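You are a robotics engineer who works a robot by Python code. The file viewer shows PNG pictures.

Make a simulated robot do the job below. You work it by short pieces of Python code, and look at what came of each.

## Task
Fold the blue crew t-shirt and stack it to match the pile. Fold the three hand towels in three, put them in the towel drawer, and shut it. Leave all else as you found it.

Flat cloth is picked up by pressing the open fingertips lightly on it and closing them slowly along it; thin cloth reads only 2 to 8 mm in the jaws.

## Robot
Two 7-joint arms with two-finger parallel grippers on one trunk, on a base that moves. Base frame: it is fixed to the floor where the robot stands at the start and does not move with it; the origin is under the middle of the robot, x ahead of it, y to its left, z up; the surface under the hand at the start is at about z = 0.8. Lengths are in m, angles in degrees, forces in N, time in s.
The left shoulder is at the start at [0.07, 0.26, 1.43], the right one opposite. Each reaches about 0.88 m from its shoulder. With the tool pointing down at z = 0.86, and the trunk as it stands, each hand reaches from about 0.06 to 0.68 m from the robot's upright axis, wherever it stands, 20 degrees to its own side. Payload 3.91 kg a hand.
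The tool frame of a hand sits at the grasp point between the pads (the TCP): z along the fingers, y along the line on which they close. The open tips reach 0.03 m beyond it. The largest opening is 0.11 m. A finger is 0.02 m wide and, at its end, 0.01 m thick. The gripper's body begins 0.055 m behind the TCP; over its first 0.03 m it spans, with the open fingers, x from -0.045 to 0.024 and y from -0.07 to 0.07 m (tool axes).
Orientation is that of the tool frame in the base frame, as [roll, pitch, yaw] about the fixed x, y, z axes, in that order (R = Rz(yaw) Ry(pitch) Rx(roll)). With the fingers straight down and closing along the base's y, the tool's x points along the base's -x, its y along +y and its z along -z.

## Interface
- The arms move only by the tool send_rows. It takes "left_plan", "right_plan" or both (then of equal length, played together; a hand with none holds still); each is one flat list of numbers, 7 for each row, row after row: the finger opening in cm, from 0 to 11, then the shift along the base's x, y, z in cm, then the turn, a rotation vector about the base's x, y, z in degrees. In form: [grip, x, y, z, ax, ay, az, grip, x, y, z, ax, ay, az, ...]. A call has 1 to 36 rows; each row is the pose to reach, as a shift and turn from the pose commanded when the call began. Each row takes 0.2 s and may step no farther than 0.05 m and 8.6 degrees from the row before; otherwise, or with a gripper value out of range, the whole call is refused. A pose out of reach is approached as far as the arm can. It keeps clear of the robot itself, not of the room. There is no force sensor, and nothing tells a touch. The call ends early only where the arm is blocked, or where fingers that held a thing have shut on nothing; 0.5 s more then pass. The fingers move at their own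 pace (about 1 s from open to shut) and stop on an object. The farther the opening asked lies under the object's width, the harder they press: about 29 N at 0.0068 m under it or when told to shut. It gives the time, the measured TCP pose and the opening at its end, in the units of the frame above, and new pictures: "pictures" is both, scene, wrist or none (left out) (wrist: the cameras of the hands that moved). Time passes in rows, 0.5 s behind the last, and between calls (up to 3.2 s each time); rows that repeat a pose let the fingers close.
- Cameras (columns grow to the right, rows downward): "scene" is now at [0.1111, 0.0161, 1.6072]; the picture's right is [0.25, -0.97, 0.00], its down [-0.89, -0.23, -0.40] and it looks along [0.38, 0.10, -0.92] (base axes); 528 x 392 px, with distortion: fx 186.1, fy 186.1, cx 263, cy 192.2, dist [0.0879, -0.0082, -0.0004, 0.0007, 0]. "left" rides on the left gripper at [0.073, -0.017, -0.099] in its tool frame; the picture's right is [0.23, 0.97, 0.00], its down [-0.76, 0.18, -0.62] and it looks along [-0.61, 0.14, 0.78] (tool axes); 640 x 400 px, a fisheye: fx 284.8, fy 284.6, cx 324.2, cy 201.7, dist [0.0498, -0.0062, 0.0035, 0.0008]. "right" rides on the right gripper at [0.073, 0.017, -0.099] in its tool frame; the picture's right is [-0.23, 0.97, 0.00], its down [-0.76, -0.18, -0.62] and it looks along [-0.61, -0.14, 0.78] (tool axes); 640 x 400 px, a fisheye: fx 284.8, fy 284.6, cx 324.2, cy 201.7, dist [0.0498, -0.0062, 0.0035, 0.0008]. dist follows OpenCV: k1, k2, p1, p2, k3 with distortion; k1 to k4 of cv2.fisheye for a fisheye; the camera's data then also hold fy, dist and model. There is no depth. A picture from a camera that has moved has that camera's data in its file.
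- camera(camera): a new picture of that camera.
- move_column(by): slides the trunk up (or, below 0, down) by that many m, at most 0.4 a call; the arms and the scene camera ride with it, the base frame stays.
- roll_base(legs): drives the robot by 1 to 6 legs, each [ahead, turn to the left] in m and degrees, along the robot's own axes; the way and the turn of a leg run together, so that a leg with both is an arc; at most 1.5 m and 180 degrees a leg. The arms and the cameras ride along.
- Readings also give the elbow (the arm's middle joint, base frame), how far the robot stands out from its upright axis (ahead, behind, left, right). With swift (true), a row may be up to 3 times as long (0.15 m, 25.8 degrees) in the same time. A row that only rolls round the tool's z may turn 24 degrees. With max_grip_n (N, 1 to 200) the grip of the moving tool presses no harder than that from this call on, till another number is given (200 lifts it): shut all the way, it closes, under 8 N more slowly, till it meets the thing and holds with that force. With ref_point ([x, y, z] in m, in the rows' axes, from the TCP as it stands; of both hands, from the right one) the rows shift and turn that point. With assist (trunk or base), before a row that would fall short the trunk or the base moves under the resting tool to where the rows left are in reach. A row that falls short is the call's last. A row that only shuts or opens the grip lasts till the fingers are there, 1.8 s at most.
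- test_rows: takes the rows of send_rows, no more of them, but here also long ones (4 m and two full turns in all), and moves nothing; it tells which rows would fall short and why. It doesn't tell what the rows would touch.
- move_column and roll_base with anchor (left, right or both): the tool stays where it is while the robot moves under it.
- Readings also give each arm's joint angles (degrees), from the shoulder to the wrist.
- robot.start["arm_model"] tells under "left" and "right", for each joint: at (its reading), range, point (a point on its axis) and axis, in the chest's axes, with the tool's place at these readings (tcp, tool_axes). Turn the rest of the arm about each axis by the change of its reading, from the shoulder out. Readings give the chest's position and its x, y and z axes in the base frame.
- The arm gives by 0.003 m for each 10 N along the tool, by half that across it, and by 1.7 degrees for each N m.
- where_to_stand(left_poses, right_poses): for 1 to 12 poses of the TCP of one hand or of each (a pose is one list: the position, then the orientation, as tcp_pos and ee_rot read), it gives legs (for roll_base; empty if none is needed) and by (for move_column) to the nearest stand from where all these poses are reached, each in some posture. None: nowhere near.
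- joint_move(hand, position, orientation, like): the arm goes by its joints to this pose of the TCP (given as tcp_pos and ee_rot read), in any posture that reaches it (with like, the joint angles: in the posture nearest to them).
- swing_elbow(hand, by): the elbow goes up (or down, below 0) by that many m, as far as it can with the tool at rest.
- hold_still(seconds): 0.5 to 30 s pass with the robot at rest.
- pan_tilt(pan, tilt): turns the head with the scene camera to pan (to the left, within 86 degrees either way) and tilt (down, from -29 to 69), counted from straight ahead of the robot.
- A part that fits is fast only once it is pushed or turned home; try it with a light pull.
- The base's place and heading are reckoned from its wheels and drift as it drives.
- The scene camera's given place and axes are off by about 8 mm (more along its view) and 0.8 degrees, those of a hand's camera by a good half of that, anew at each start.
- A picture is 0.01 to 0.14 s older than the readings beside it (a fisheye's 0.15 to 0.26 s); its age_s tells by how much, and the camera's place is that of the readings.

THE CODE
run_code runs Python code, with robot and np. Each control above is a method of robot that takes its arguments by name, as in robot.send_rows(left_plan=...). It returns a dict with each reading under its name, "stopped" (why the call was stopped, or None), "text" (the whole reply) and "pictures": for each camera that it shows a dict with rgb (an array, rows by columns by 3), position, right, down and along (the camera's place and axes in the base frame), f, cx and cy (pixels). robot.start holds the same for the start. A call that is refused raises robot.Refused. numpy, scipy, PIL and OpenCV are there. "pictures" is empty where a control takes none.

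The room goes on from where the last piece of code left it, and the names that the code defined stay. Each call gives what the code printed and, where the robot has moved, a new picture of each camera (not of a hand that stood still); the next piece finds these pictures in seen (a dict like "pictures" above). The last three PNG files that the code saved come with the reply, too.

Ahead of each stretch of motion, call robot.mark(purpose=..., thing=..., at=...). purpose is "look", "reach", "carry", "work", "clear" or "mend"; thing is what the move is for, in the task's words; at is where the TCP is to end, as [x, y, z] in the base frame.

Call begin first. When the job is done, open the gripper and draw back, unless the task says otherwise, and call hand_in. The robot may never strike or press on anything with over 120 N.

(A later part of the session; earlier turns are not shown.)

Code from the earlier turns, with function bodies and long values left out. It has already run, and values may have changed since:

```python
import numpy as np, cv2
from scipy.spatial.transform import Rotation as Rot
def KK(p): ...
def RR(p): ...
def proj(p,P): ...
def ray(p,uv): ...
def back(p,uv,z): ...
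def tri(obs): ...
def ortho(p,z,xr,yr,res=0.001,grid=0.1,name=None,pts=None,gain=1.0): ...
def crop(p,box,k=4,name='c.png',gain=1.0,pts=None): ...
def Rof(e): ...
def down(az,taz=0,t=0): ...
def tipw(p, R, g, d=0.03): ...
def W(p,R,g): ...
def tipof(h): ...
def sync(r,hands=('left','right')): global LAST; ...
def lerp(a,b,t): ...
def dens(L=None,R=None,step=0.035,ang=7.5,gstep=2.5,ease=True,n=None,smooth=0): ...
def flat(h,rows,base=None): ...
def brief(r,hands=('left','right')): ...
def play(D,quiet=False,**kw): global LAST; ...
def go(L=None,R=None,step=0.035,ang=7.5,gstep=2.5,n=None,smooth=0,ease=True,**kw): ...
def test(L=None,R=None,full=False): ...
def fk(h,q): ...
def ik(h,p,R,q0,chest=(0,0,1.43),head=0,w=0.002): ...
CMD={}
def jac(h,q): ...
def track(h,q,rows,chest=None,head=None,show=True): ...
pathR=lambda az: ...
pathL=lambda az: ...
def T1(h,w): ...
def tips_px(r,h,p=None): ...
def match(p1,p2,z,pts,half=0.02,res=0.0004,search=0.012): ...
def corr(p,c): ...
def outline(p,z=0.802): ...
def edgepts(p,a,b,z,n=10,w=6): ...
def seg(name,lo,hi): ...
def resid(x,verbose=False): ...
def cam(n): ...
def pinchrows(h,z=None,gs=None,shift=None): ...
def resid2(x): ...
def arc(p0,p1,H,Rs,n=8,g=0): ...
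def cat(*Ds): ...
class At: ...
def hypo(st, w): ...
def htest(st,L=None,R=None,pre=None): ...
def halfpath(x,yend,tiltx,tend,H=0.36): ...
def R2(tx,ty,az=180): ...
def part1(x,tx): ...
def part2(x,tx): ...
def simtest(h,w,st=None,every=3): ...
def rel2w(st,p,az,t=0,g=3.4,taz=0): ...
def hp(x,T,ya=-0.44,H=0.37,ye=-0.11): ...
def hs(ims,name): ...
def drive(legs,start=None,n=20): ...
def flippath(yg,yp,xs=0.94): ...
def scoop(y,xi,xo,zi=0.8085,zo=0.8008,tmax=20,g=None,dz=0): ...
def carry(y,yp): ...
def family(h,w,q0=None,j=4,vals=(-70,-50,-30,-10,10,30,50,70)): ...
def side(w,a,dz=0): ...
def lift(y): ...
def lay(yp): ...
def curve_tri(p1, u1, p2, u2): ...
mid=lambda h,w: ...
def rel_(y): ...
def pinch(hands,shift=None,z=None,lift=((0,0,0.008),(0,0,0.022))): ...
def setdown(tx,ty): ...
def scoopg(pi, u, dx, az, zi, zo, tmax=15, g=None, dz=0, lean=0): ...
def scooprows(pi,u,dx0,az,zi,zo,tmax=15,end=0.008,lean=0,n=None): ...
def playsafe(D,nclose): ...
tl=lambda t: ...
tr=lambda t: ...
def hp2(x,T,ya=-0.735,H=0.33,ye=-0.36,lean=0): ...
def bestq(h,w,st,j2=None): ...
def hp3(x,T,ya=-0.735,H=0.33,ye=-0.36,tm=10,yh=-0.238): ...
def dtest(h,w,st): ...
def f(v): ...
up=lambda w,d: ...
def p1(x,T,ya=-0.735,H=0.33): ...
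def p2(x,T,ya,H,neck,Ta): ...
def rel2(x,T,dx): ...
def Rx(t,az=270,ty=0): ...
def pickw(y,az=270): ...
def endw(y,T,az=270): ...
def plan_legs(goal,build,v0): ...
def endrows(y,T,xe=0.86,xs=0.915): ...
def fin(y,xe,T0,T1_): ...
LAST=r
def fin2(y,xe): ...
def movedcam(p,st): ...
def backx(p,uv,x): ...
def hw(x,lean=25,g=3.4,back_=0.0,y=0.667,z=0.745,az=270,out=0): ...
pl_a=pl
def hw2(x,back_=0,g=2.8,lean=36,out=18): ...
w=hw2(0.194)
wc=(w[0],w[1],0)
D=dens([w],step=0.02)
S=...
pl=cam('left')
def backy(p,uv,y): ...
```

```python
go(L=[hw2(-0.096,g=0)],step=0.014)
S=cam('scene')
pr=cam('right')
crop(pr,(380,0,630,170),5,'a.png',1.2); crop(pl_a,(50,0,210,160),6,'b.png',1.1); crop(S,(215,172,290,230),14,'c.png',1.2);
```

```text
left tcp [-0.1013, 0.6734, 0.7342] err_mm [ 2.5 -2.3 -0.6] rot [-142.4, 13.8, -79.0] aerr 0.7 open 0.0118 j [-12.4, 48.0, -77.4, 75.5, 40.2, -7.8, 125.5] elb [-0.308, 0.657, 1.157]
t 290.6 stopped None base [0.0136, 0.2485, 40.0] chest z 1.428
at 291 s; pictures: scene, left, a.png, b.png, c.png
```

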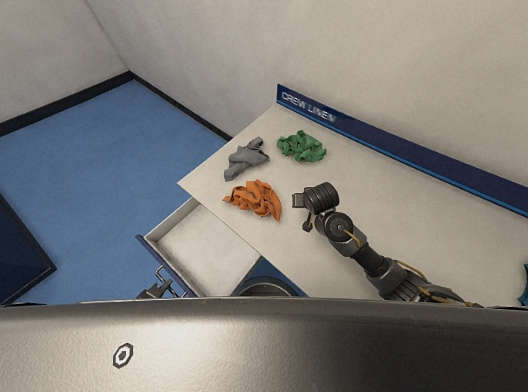

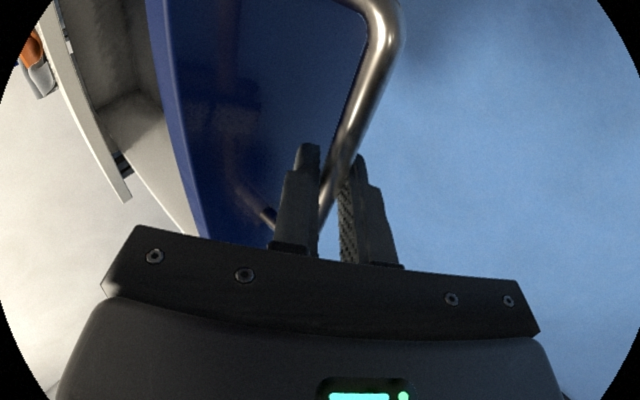

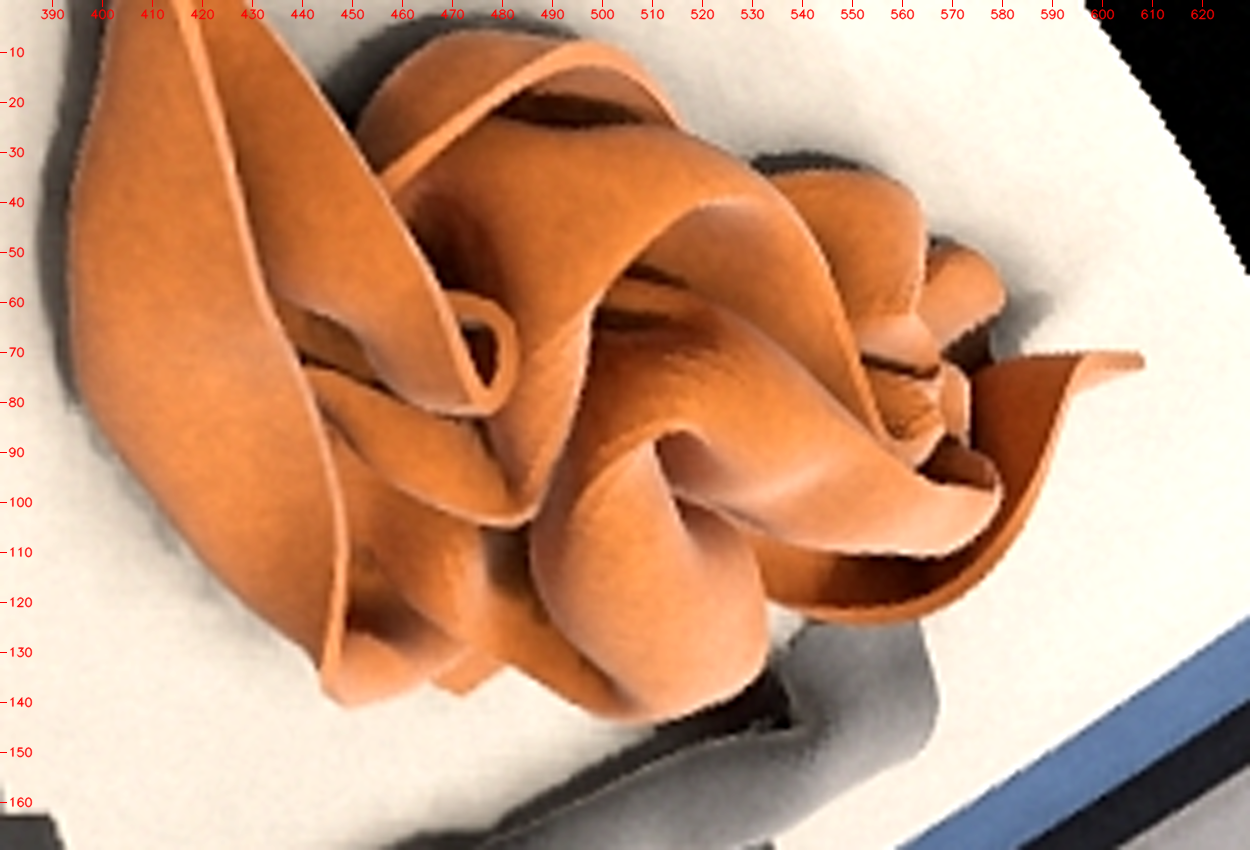

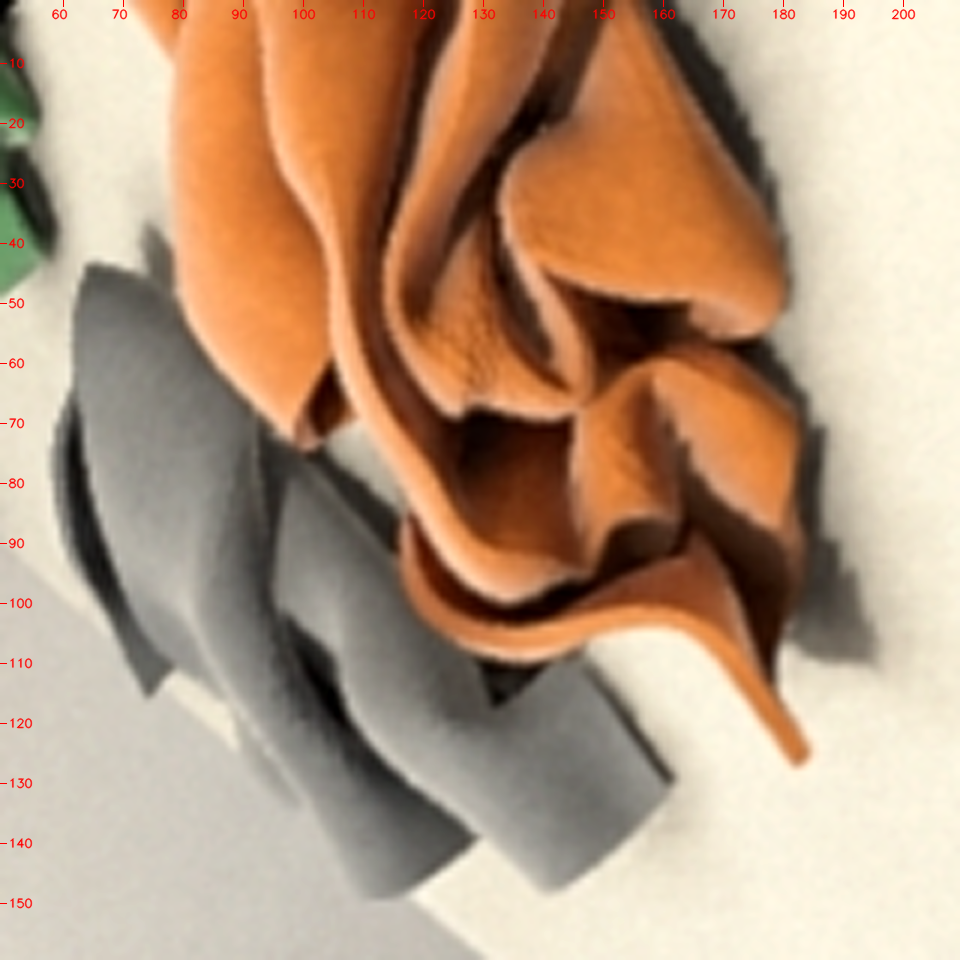

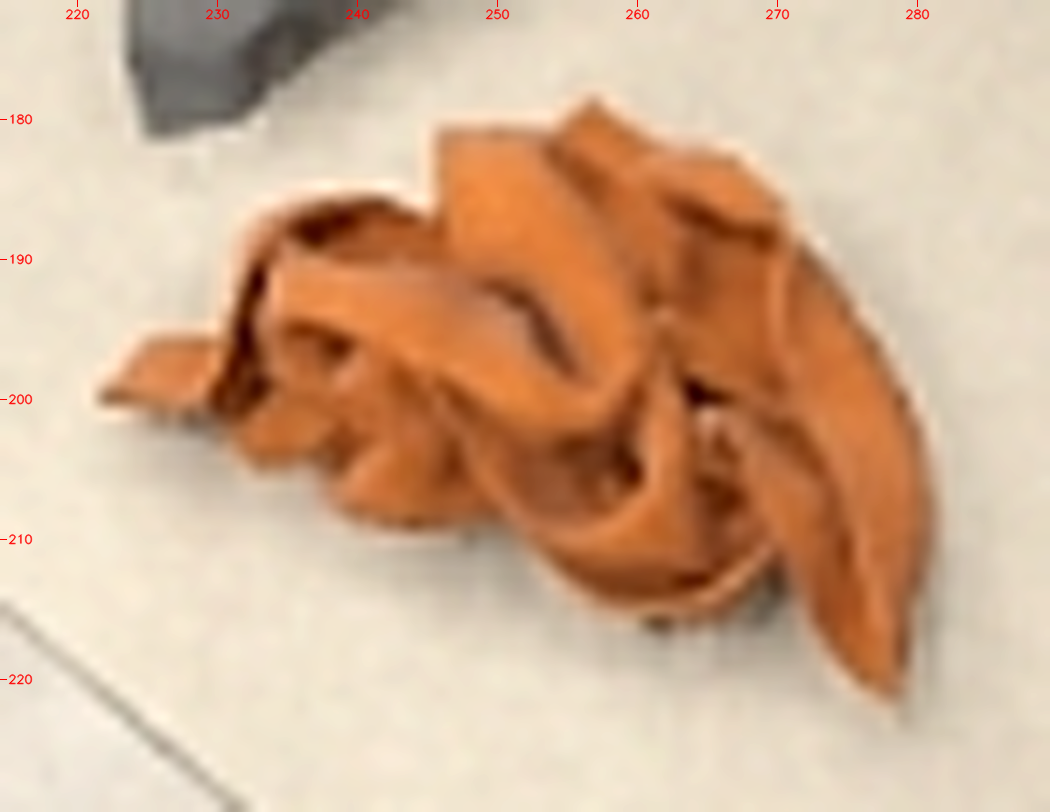

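```python
S=cam('scene')
print('B',tri([(S,(221.5,200)),(pr,(608,71.5)),(pl_a,(183,126))]))
print('C',tri([(S,(257,178.3)),(pr,(472,138.5))]))
print('turn of edge 1',tri([(S,(270,187)),(pr,(445,138))]))
print('A',[back(S,(278.3,221.7),z).round(3) for z in (0.803,0.815,0.83)])
print('edge from B'); curve_tri(pl_a,[(175,113),(166,103),(152,103),(135,107),(120,100),(117,88)],pr,[(608,71),(597,73),(592,88),(585,103),(575,115),(562,122),(550,123),(533,120)])
print('edge 1 from A'); curve_tri(pr,[(416,2),(424,28),(432,57),(444,85),(448,110)],S,[(278,221),(276,213),(274,205),(271,199),(270,193),(270,187)])
print('edge 2 from A'); curve_tri(pr,[(428,2),(450,30),(465,55),(476,78)],S,[(278,221.5),(273,218),(270.5,211),(268,206),(265,201)])
```

```text
B (array([0.2944, 0.7368, 0.8285]), [[-0.1, 0.0], [0.6, 0.8], [0.3, -1.3]])
C (array([0.5018, 0.6995, 0.8044]), [[-0.3, 0.4], [-0.8, 1.5]])
turn of edge 1 (array([0.484 , 0.5984, 0.8517]), [[0.2, -0.2], [0.9, -0.7]])
A [array([0.387, 0.473, 0.803]), array([0.383, 0.471, 0.815]), array([0.378, 0.468, 0.83 ])]
edge from B
(175, 113) [603.  72.] [0.3019 0.7214 0.8321] 0.2
(166, 103) [598.  73.] [0.3092 0.7085 0.8365] 0.2
(152, 103) [593.  86.] [0.3242 0.7106 0.8446] 0.1
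(135, 107) [579. 110.] [0.3552 0.7272 0.8503] 0.1
(120, 100) [575. 115.] [0.363  0.7123 0.8615] 3.0
(117, 88) [585. 103.] [0.3454 0.6851 0.8697] 0.1
edge 1 from A
(416, 2) [277. 218.] [0.3907 0.4822 0.8237] 0.7
(424, 28) [276. 213.] [0.4049 0.5009 0.8281] 0.7
(432, 57) [274. 207.] [0.4217 0.523  0.8339] 0.6
(444, 85) [272. 201.] [0.4366 0.5506 0.8407] 0.5
(448, 110) [270. 194.] [0.4569 0.5764 0.844 ] 0.5
edge 2 from A
(428, 2) [273. 218.] [0.3885 0.5044 0.8005] 0.7
(450, 30) [271. 212.] [0.3928 0.5203 0.8301] 0.6
(465, 55) [269. 207.] [0.4005 0.5405 0.8429] 0.5
(476, 78) [265. 202.] [0.4109 0.567  0.8464] 0.4
at 291 s; pictures: none, as the robot has not moved
```

```python
def stnow(): return tuple(LAST['robot x, y, heading'])+(LAST['chest position'][2]-1.43,)
def TT(D):
    a={h+'_plan':flat(h,[v[i] for i in np.unique(np.linspace(0,len(v)-1,min(36,len(v))).round().astype(int))]) for h,v in D.items()}
    return robot.test_rows(**a)['text']
def densfrom(prev,L=None,R=None,**k):
    sv=dict(CMD)
    for h,v in prev.items(): CMD[h]=v[-1]
    try: return dens(L,R,**k)
    finally: CMD.update(sv)
st=stnow()
RA=down(245,65,30); gA=np.array([0.398,0.503,0.807])
wR=[tipw(gA-RA.apply([0,0,0.08]),RA,5.5)]
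w=hw2(-0.096,0.0,g=3.0)
wL=[w,hw2(-0.096,0.05,g=3.0),tipw([-0.07,0.70,0.87],down(250,30,40),4),rel2w(st,[0.44,0.33,1.05],90,70,5)]
DL=dens(wL,step=0.04,ang=8); print(len(DL['left']),TT(DL)); qs=track('left',LAST['left_joint angles'],DL['left'][::3])
for fw,ln in ((0.55,70),(0.6,60),(0.6,75)):
    lift_=[tipw(gA,RA,0),rel2w(st,[0.47,-0.07,1.0],195,40,0,10),rel2w(st,[fw,-0.08,1.38],180,ln,0)]
    print(fw,ln,TT(dens(R=wR+lift_,step=0.04,ang=8)))
```

```text
23 every row is in reach
left [-0.104  0.676  0.735] q [-12.  48. -78.  75.  40.  -8. 125.] elb [-0.31   0.657  1.158] err 0.000 0.0
left [-0.118  0.669  0.809] q [-15.  59. -80.  95.  47. -15. 112.] elb [-0.341  0.689  1.211] err 0.000 0.0
left [-0.079  0.693  0.9  ] q [-12.  68. -81. 116.  49. -26.  81.] elb [-0.344  0.731  1.263] err 0.000 0.0
left [-0.041  0.707  0.931] q [-10.  65. -79. 122.  58. -35.  47.] elb [-0.335  0.725  1.243] err 0.000 0.0
left [-0.003  0.721  0.962] q [ -9.  60. -76. 126.  68. -39.  10.] elb [-0.323  0.712  1.214] err 0.000 0.0
left [0.035 0.736 0.993] q [ -7.  56. -73. 129.  74. -38. -22.] elb [-0.306  0.704  1.191] err 0.000 0.0
left [0.073 0.75  1.024] q [ -3.  54. -72. 129.  74. -36. -48.] elb [-0.29   0.709  1.182] err 0.000 0.0
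left [0.111 0.764 1.055] q [  3.  55. -72. 129.  68. -34. -66.] elb [-0.275  0.727  1.188] err 0.000 0.0
0.55 70 right hand would fall short: row 21 (row 21: joint 5, 6 at its end (1 is at the shoulder); short by 0.021 m and 2.0 degrees; the last pose is in reach with the trunk moved by -0.05 m; with assist the robot looks for a place from which the rows are in reach)
0.6 60 right hand would fall short: row 21, 22 (row 21: joint 6 at its end (1 is at the shoulder); short by 0.02 m and 1.0 degrees; another posture of the arm reaches the last pose; with assist the robot looks for a place from which the rows are in reach)
0.6 75 every row is in reach
at 291 s; pictures: scene
```

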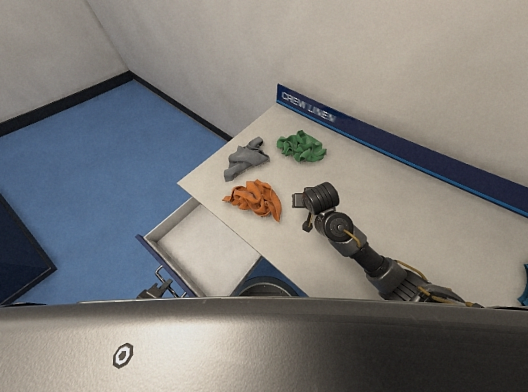

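```python
def both(DL,DR,late=False):
    a=list(DL['left']); b=list(DR['right']); n=max(len(a),len(b))
    if late: return {'left':[CMD['left']]*(n-len(a))+a,'right':[CMD['right']]*(n-len(b))+b}
    return {'left':a+[a[-1]]*(n-len(a)),'right':b+[b[-1]]*(n-len(b))}
DL=dens(wL[1:],step=0.04,ang=8.3,smooth=1); 
w1=hw2(-0.096,0.0,g=3.0); DL={'left':[w1,w1]+DL['left']}
DR=dens(R=wR,n=12)
D=both(DL,DR,late=True); t=TT(D); print(t,len(D['left']))
if 'every row' in t:
    robot.mark(purpose='reach',thing='corner of the orange hand towel',at=[float(v) for v in tipw(gA,RA,0)[0]])
    play(D)
    pr=cam('right'); pl=cam('left'); crop(pr,(160,40,500,280),3,'a.png',1.2,pts=proj(pr,np.array([gA,[0.383,0.471,0.815]])))
```

```text
every row is in reach 23
left tcp [0.1173, 0.7663, 1.06] err_mm [ 0.4  0.3 -0.3] rot [109.8, 0.1, 130.0] aerr 0.2 open 0.0488 j [-2.5, 54.2, -62.8, 129.6, 62.5, -33.5, -69.5] elb [-0.284, 0.716, 1.183]
right tcp [0.3754, 0.4538, 0.902] err_mm [ 0.6  0.6 -0.3] rot [-179.9, 30.0, -115.0] aerr 0.1 open 0.0552 j [-3.1, 7.5, -35.9, 105.8, 5.2, -69.4, 6.8] elb [0.255, 0.068, 1.049]
t 296.4 stopped None base [0.0136, 0.2485, 40.0] chest z 1.4275
at 296 s; pictures: scene, right, left, a.png
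```

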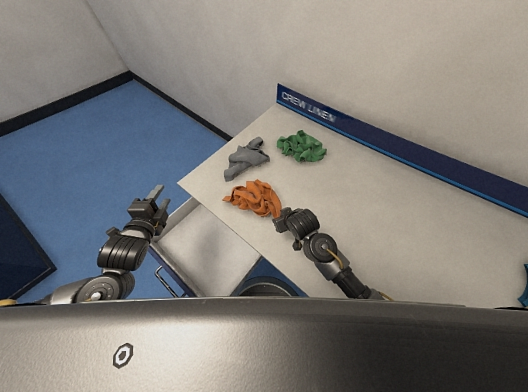

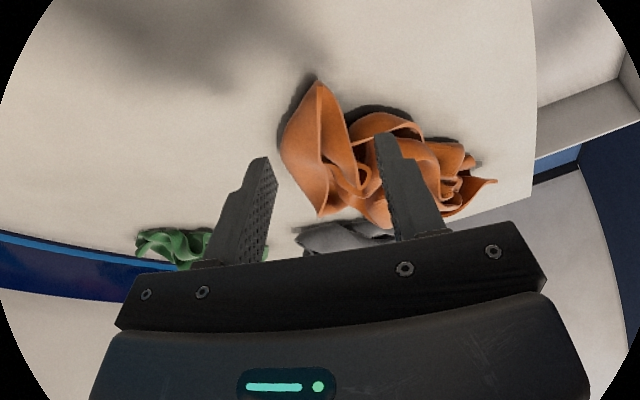

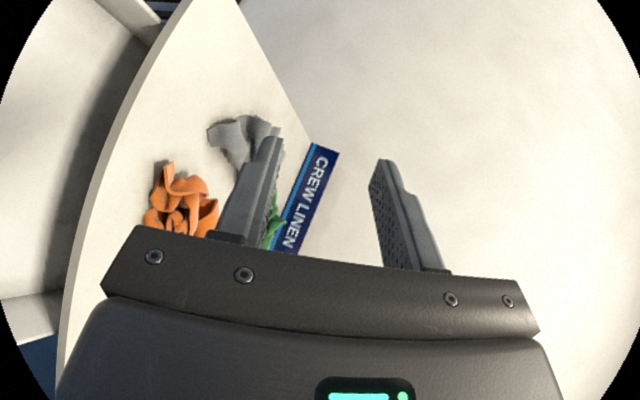

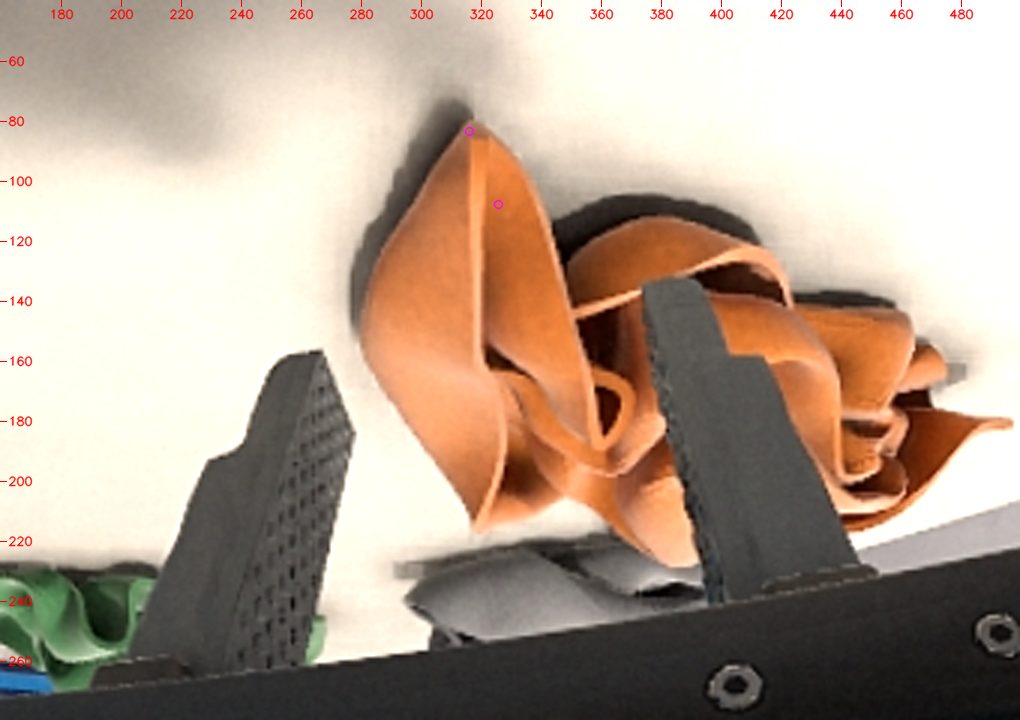

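```python
print(tri([(S,(278.3,221.7)),(pr,(317.5,80))]))
c=back(pr,(319,104),0.812); print(c)
gA=np.array([c[0]+0.001,c[1]+0.002,0.8068])
w=tipw(gA,RA,5.0)
D=dens(R=[w],step=0.025); D['right']+=[(w[0],w[1],3.0),(w[0],w[1],0),(w[0]+[0,0,0.015],w[1],0),(w[0]+[0,0,0.04],w[1],0)]
play(D)
pr=cam('right'); crop(pr,(200,40,500,280),3,'a.png',1.2);
```

```text
(array([0.3827, 0.471 , 0.8129]), [[-0.2, 0.2], [-1.3, 1.1]])
[0.396  0.4914 0.812 ]
right tcp [0.3908, 0.48, 0.8723] err_mm [ 0.1  0.2 -0.5] rot [-180.0, 29.8, -115.0] aerr 0.2 open 0.0042 j [0.1, 4.3, -33.7, 95.9, 2.3, -64.0, 7.0] elb [0.259, 0.097, 1.049]
t 304.7 stopped None base [0.0136, 0.2485, 40.0] chest z 1.4275
at 305 s; pictures: scene, right, a.png
```

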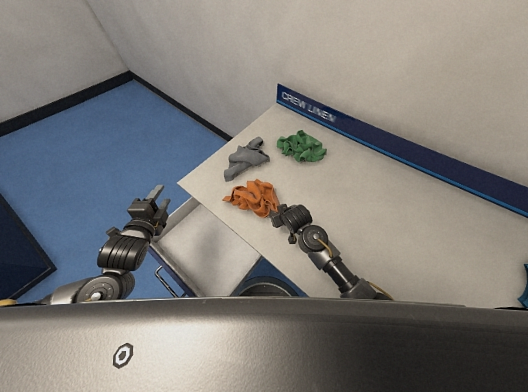

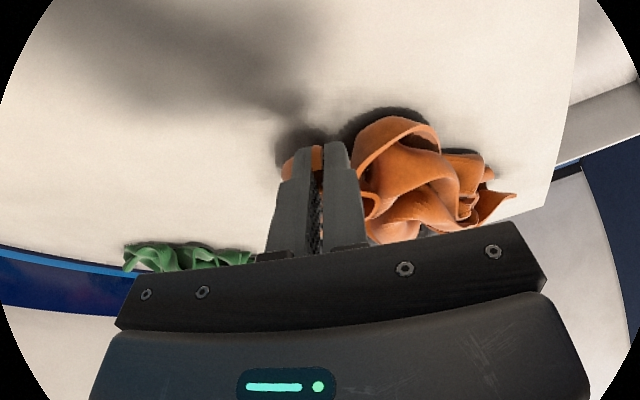

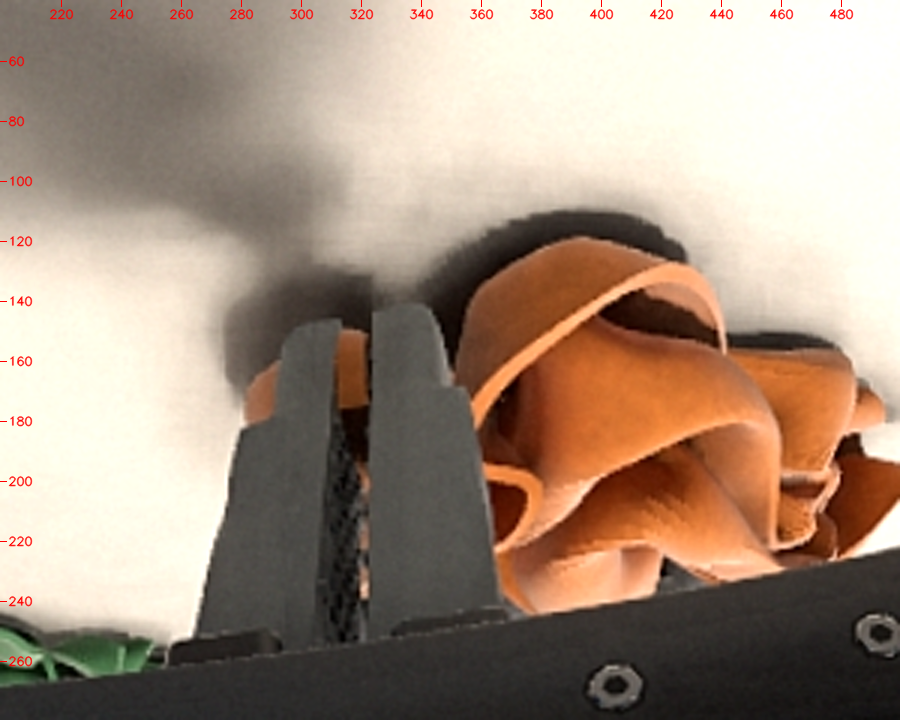

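```python
st=stnow()
lift_=[rel2w(st,[0.48,-0.06,1.02],195,42,0,10),rel2w(st,[0.6,-0.08,1.38],180,76,0)]
D=dens(R=lift_,step=0.04,ang=8,smooth=2); t=TT(D); print(t,len(D['right']))
if 'every row' in t:
    robot.mark(purpose='work',thing='orange hand towel (lift by a corner to unfold it)',at=[float(v) for v in lift_[-1][0]])
    play(D)
    S=cam('scene'); pl=cam('left'); crop(S,(200,20,380,240),4,'a.png',1.2)
```

```text
every row is in reach 15
right tcp [0.5034, 0.5546, 1.387] err_mm [ 1.   0.4 -0.3] rot [179.7, 75.9, -140.2] aerr 0.2 open 0.0042 j [89.2, 21.8, -98.2, 126.2, 39.6, -105.9, 59.3] elb [0.582, 0.235, 1.42]
t 308.5 stopped None base [0.0136, 0.2485, 40.0] chest z 1.4295
at 309 s; pictures: scene, right, a.png
```

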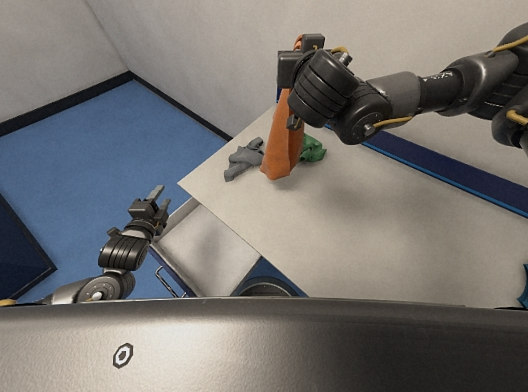

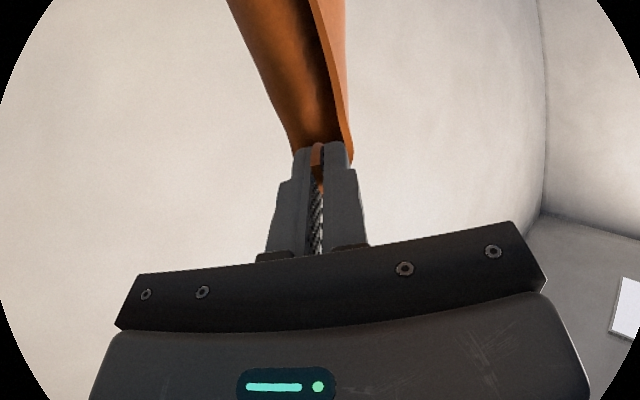

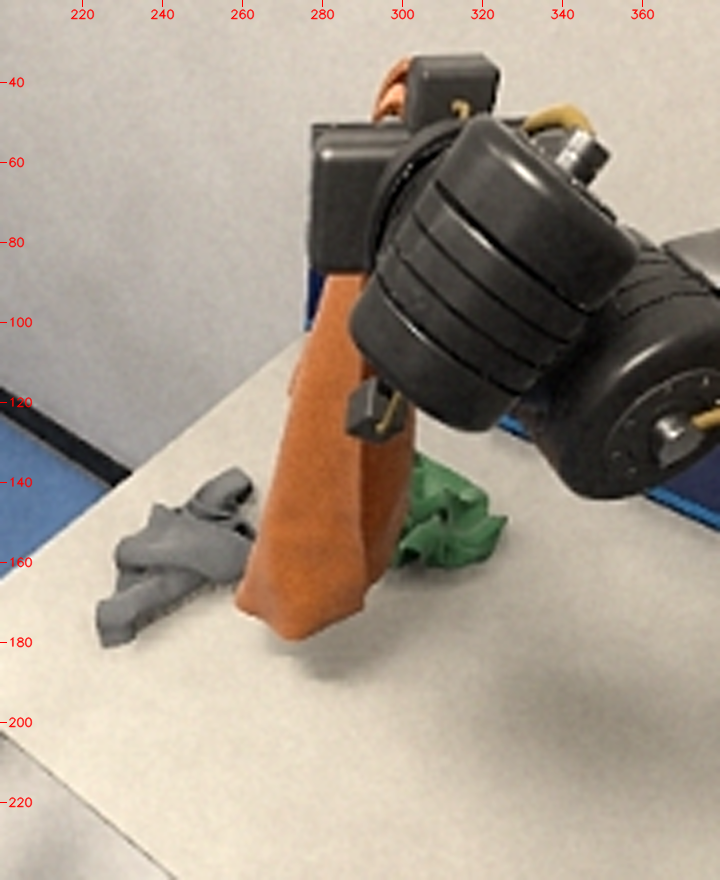

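```python
S_b=cam('scene'); pl_b=cam('left')
drive([[0,-39]])
robot.mark(purpose='carry',thing='orange hand towel (to the free part of the table)',at=[0.586,0.18,1.387])
r=robot.roll_base(legs=[[0,-39]]); sync(r); brief(r)
S=cam('scene'); pl=cam('left')
hs([crop(S,(220,20,350,220),4,None,1.3),np.rot90(pl['rgb']).copy(),np.rot90(pl_b['rgb']).copy()],'a.png')
```

```text
end [0.014 0.248 1.   ] mast max x 0.042 nearest leg 0.755
left tcp [0.4251, 0.58, 1.0596] err_mm [0. 0. 0.] rot [109.9, 0.2, 90.4] aerr 0.0 open 0.0488 j [-2.5, 54.1, -62.9, 129.2, 62.3, -33.2, -69.1] elb [0.084, 0.796, 1.185]
right tcp [0.5879, 0.1713, 1.387] err_mm [0. 0. 0.] rot [179.7, 75.9, -179.8] aerr 0.0 open 0.004 j [89.1, 21.7, -98.1, 126.1, 39.5, -105.9, 59.3] elb [0.445, -0.126, 1.42]
t 314.2 stopped None base [0.0131, 0.2452, 0.0] chest z 1.4294
at 314 s; pictures: scene, right, left, a.png
```

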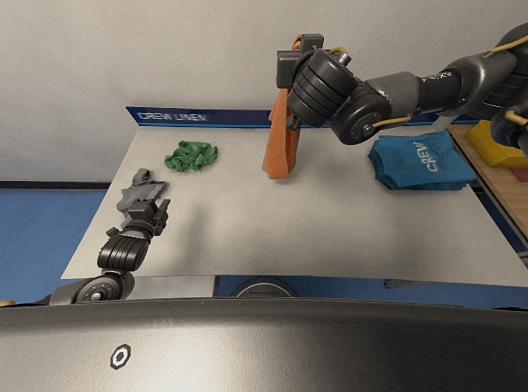

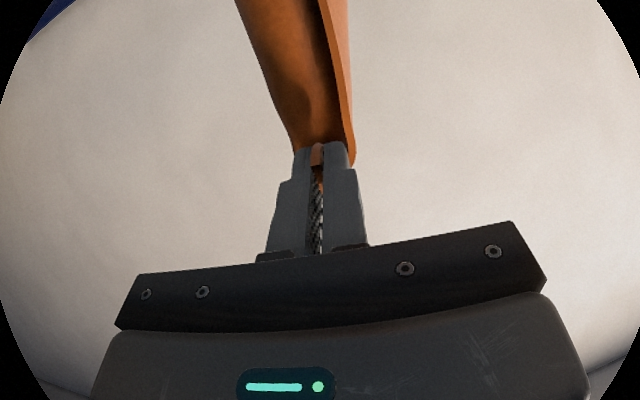

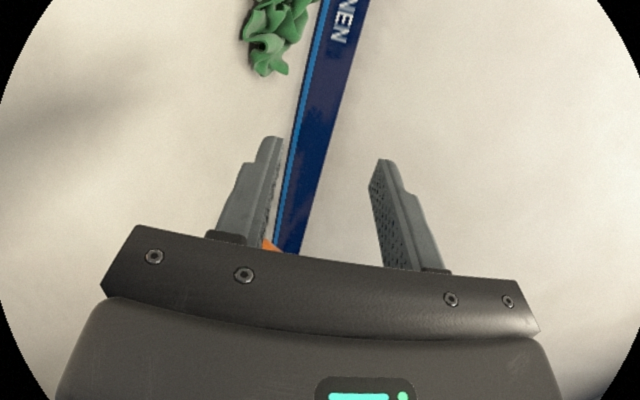

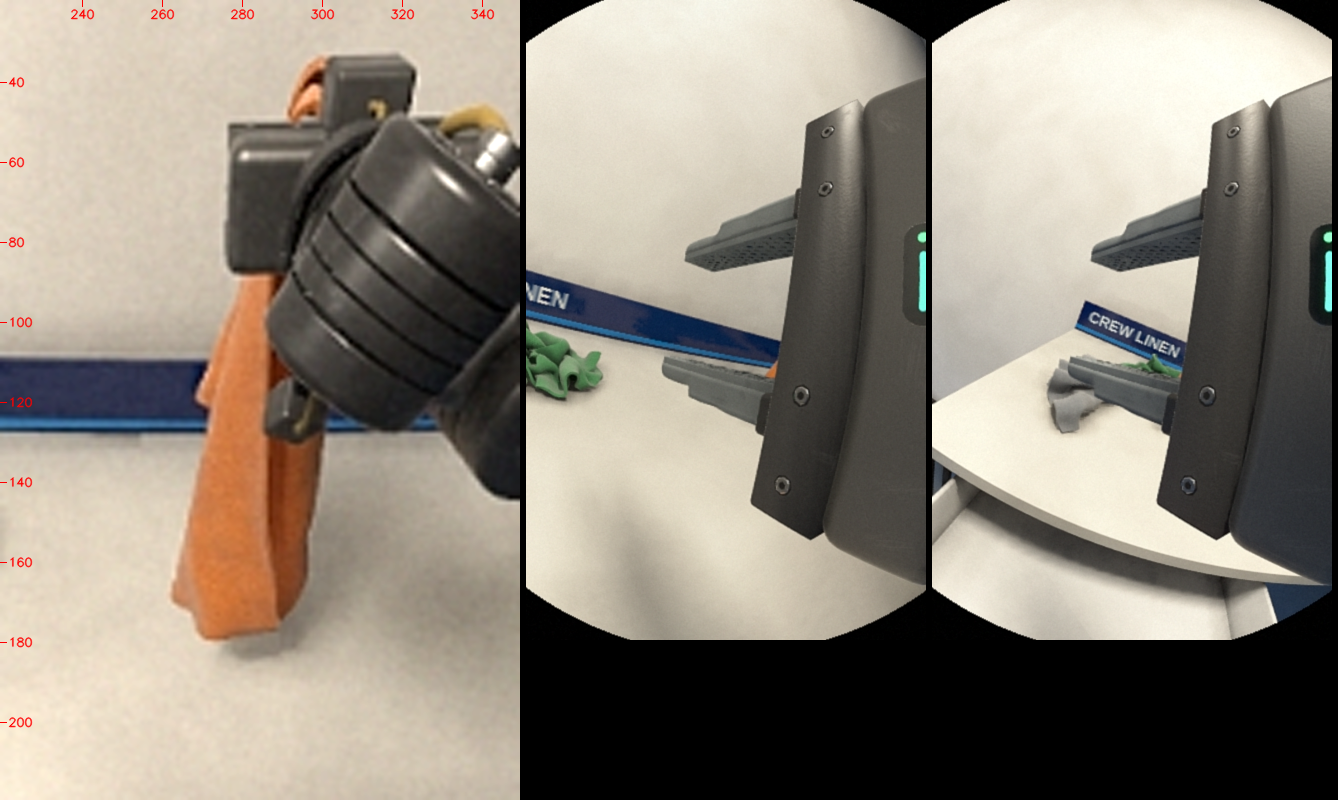

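```python
def aim(azim,pitch,roll=0):
    # tool z toward azim, pitched down by pitch; roll 0: camera on the left of the pointing direction, 90: camera on top, -90: below
    R=Rot.from_euler('z',azim,degrees=True)*down(90,0,90-pitch)
    return Rot.from_rotvec(R.apply([0,0,1])*np.radians(roll))*R
print(aim(0,0,90).as_matrix().round(2))
w=tipw([0.57,0.35,1.08],aim(-50,10),6)
D=dens([w],step=0.04,ang=8); t=TT(D); print(t); track('left',LAST['left_joint angles'],D['left'][-1:])
if 'every row' in t:
    robot.mark(purpose='reach',thing='second corner of the orange hand towel',at=[float(v) for v in w[0]])
    play(D)
    S=cam('scene'); pl=cam('left')
    hs([crop(S,(220,20,350,220),4,None,1.3),cv2.resize(np.rot90(pl['rgb']).copy(),None,fx=1.5,fy=1.5,interpolation=cv2.INTER_CUBIC)],'a.png')
```

```text
[[ 0. -0.  1.]
 [ 0. -1. -0.]
 [ 1.  0. -0.]]
every row is in reach
left [0.551 0.373 1.085] q [ 34.  45. -71. 106.   7.  -5. -41.] elb [0.249 0.755 1.197] err 0.000 0.0
left tcp [0.5502, 0.3724, 1.0859] err_mm [-0.8 -0.2  0.7] rot [100.0, -0.1, 40.0] aerr 0.1 open 0.0608 j [33.6, 45.4, -70.8, 105.8, 6.6, -4.7, -41.7] elb [0.247, 0.754, 1.197]
t 319.8 stopped None base [0.0131, 0.2452, 0.0] chest z 1.4297
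at 320 s; pictures: scene, left, a.png
```

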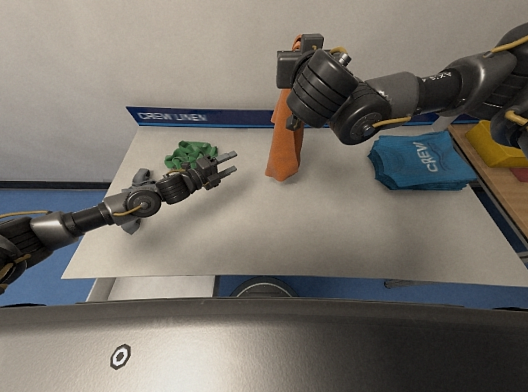

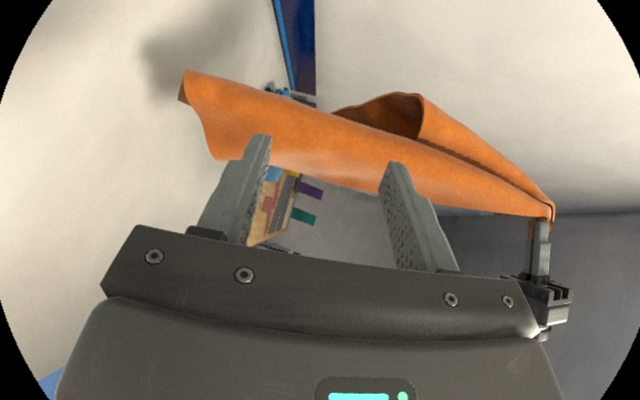

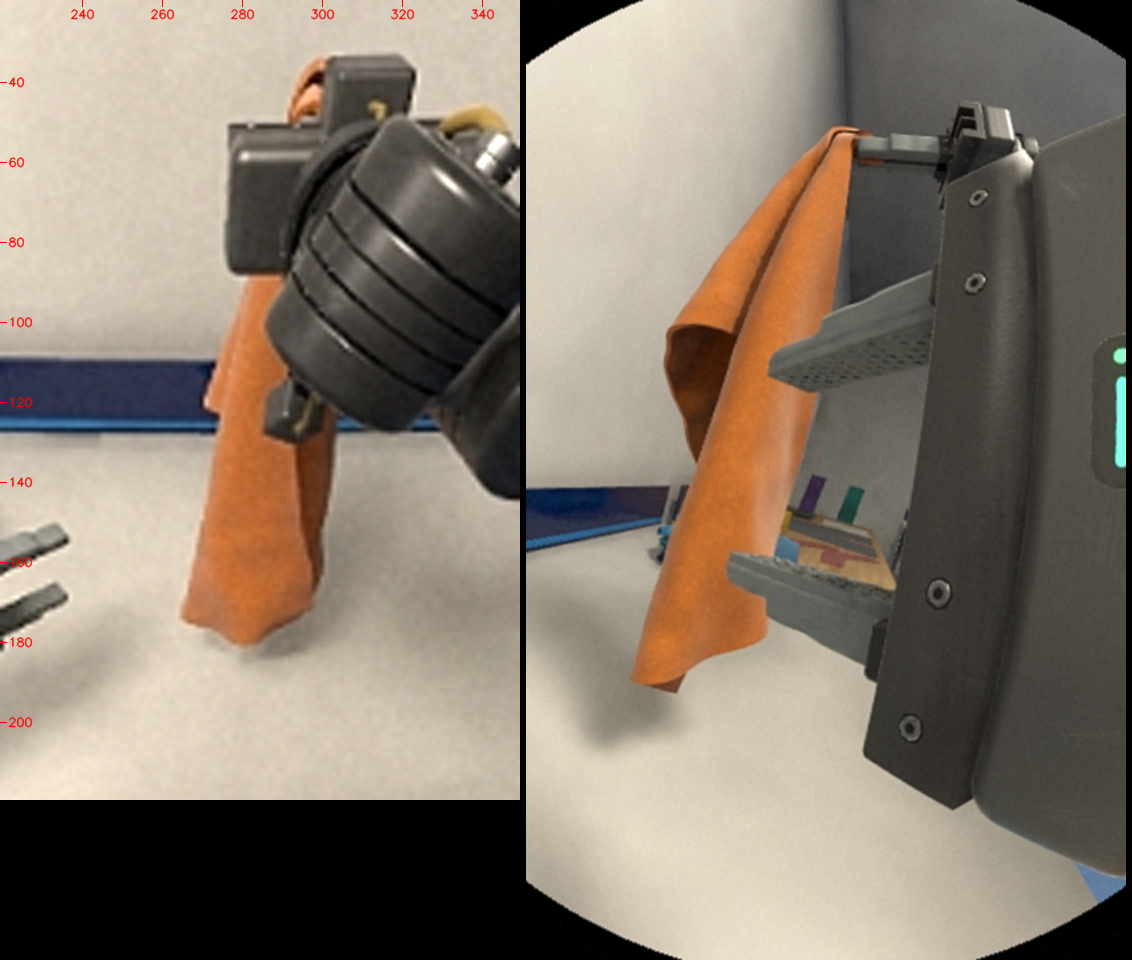

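```python
S=cam('scene'); pl=cam('left')
crop(pl,(160,50,570,260),3,'a.png',1.3)
print(tri([(S,(270.5,121)),(pl,(421,96))]),tri([(S,(265,174)),(pl,(186,70))]),tri([(S,(280,180.5)),(pl,(178,100))]))
print(robot.camera(camera='left')['time_s'])
```

```text
(array([0.6919, 0.2247, 1.1509]), [[-0.3, -0.5], [-1.6, 0.8]]) (array([0.6443, 0.2409, 0.9038]), [[0.1, -1.0], [-3.5, 2.5]]) (array([0.632 , 0.1696, 0.8631]), [[0.1, -0.3], [-1.0, 0.6]])
Traceback (most recent call last):
  File "code146", line 4, in <module>
    print(robot.camera(camera='left')['time_s'])
          ~~~~~~~~~~~~~~~~~~~~~~~~~~~^^^^^^^^^^
KeyError: 'time_s'
at 324 s; pictures: a.png
```

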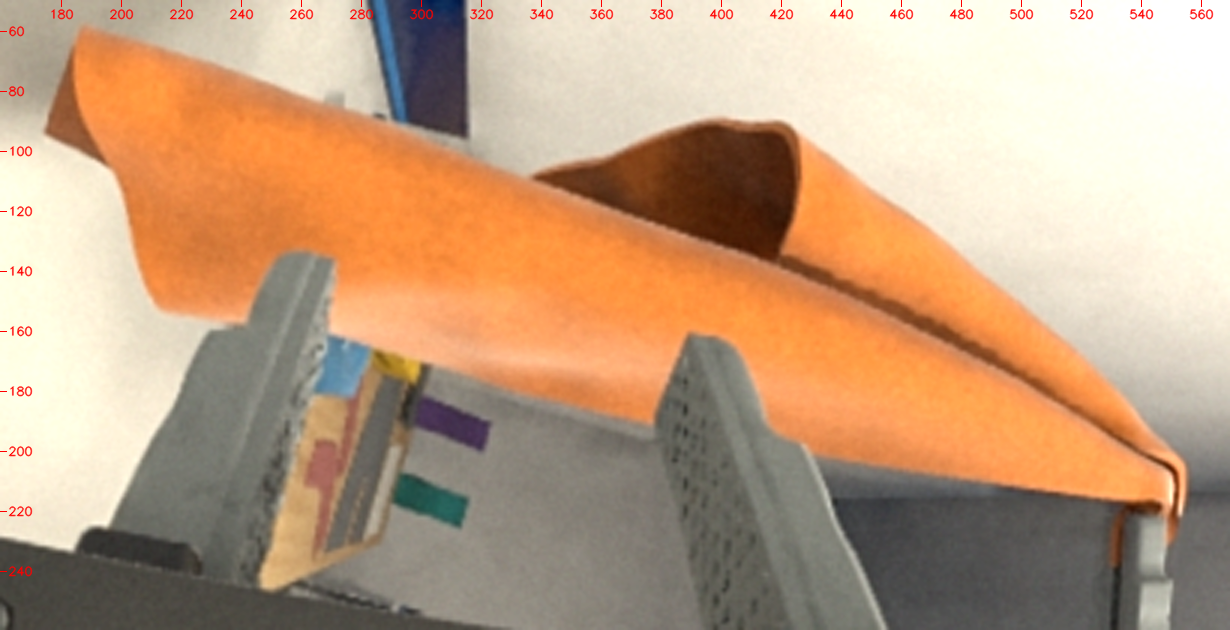

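```python
wR=[tipw([0.58,0.30,1.33],Rot.from_euler('z',15,degrees=True)*down(180,0,72),0),tipw([0.56,0.26,1.20],Rot.from_euler('z',15,degrees=True)*down(180,0,58),0),tipw([0.53,0.14,1.06],Rot.from_euler('z',15,degrees=True)*down(180,0,42),0),tipw([0.51,0.03,0.98],Rot.from_euler('z',15,degrees=True)*down(180,0,30),0)]
wL=[tipw([0.52,0.50,1.04],Rot.from_euler('z',-30,degrees=True)*down(110,0,55),5),tipw([0.47,0.47,0.97],down(150,-10,22),5)]
DR=dens(R=wR,step=0.03,ang=6,smooth=1.5); DL=dens(wL,step=0.04,ang=8,smooth=1)
D=both(DL,{'right':[CMD['right']]*1+DR['right']}); t=TT(D); print(t,len(D['left']),len(DL['left']))
track('right',LAST['right_joint angles'],D['right'][::5]);track('left',LAST['left_joint angles'],D['left'][::4]);
```

```text
every row is in reach 22 16
right [0.588 0.171 1.387] q [  89.   21.  -98.  126.   40. -106.   59.] elb [ 0.444 -0.125  1.419] err 0.000 0.0
right [0.555 0.275 1.334] q [ 81.  11. -98. 122.  42. -99.  54.] elb [ 0.453 -0.056  1.367] err 0.000 0.0
right [0.534 0.244 1.21 ] q [ 64.  15. -96. 122.  48. -96.  41.] elb [ 0.415 -0.082  1.262] err 0.000 0.0
right [0.514 0.151 1.102] q [ 35.  21. -74. 122.  65. -90.  -1.] elb [ 0.296 -0.122  1.136] err 0.000 0.0
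right [0.497 0.038 1.014] q [ 11.   8. -31. 115.  82. -93. -63.] elb [ 0.179 -0.051  1.065] err 0.000 0.0
left [0.546 0.386 1.083] q [ 33.  47. -70. 108.   7.  -8. -39.] elb [0.24  0.763 1.2  ] err 0.000 0.0
left [0.507 0.489 1.062] q [ 30.  60. -68. 120.   1. -29. -14.] elb [0.196 0.819 1.25 ] err 0.000 0.0
left [0.486 0.499 1.038] q [ 33.  58. -69. 124. -16. -51.  24.] elb [0.215 0.809 1.246] err 0.000 0.0
left [0.469 0.482 1.013] q [ 46.  46. -71. 122. -64. -57.  93.] elb [0.289 0.759 1.239] err 0.000 0.0
left [0.459 0.472 0.998] q [ 50.  40. -73. 117. -80. -50. 124.] elb [0.322 0.726 1.237] err 0.000 0.0
left [0.459 0.472 0.998] q [ 50.  40. -73. 117. -80. -50. 124.] elb [0.322 0.726 1.237] err 0.000 0.0
at 325 s; pictures: scene
```

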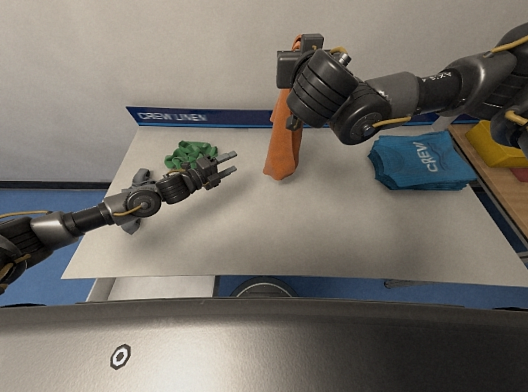

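```python
Z=lambda a:Rot.from_euler('z',a,degrees=True)
wR=[tipw([0.585,0.29,1.34],Z(10)*down(180,0,72),0),tipw([0.56,0.28,1.21],Z(8)*down(180,0,58),0),tipw([0.53,0.15,1.06],Z(0)*down(180,0,42),0),tipw([0.51,0.03,0.98],Z(-5)*down(180,0,30),0)]
wL=[tipw([0.52,0.50,1.04],Z(-20)*down(110,0,55),5),tipw([0.46,0.47,0.96],down(160,15,22),5)]
DR=dens(R=wR,step=0.027,ang=6,smooth=1.5); DL=dens(wL,step=0.04,ang=8,smooth=1)
D=both(DL,{'right':[CMD['right']]*1+DR['right']}); t=TT(D); print(t,len(D['left']))
if 'every row' in t:
    robot.mark(purpose='work',thing='orange hand towel (lay it out to expose the second corner)',at=[float(v) for v in wR[-1][0]])
    play(D)
    S=cam('scene'); pl=cam('left'); crop(S,(190,130,380,270),6,'a.png',1.3)
```

```text
every row is in reach 24
left tcp [0.4489, 0.4666, 0.9882] err_mm [-0.2 -0.5  0.4] rot [166.7, 17.7, 158.0] aerr 0.3 open 0.0499 j [71.1, 28.7, -108.0, 116.7, -79.5, -48.2, 160.6] elb [0.405, 0.662, 1.309]
right tcp [0.4948, 0.0305, 1.0055] err_mm [-0.3 -0.8 -0.5] rot [-179.8, 30.3, 175.0] aerr 0.4 open 0.004 j [18.3, 24.2, -55.1, 115.2, 66.2, -92.2, -3.4] elb [0.21, -0.147, 1.098]
t 330.4 stopped None base [0.0131, 0.2452, 0.0] chest z 1.43
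at 330 s; pictures: scene, right, left, a.png
```

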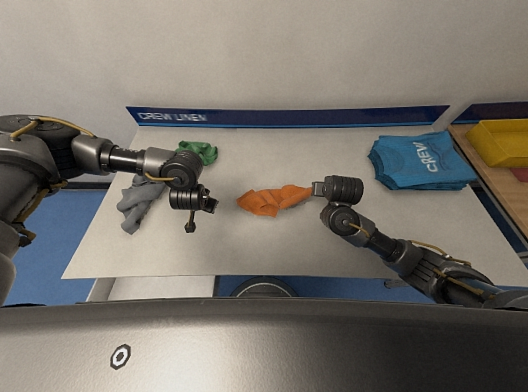

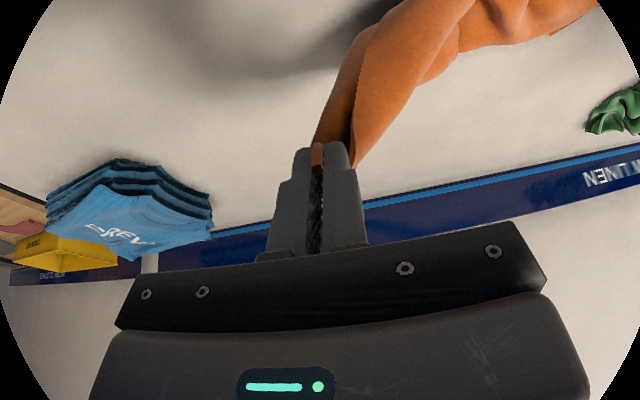

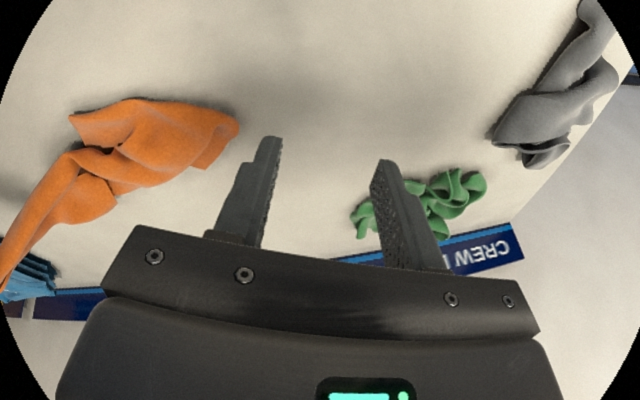

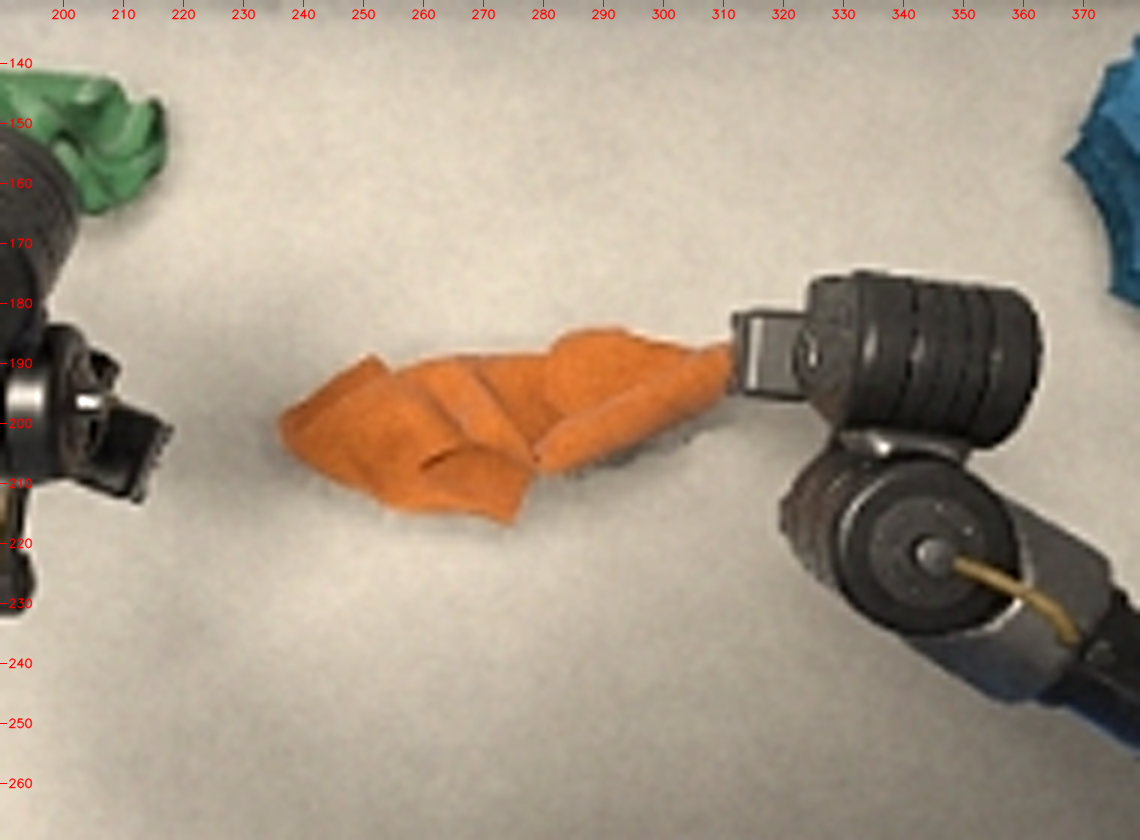

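```python
crop(pl,(0,80,260,290),5,'a.png',1.2)
print('near corner',tri([(S,(274.5,216.7)),(pl,(69,116))]))
print('far corner',tri([(S,(251.5,188.5)),(pl,(205,170))]))
print('left tip',tri([(S,(235.5,200.5)),(pl,(240,128))]))
ortho(pl,0.81,(0.33,0.68),(0.0,0.42),0.0004,grid=0.05,name='b.png');
```

```text
near corner (array([0.4689, 0.198 , 0.8116]), [[-0.0, -0.2], [-0.4, -0.8]])
far corner (array([0.6229, 0.3087, 0.8038]), [[-0.1, -0.2], [-0.6, -0.6]])
left tip (array([0.5525, 0.3829, 0.8127]), [[-0.3, -0.5], [-1.8, -2.0]])
at 330 s; pictures: a.png, b.png
```

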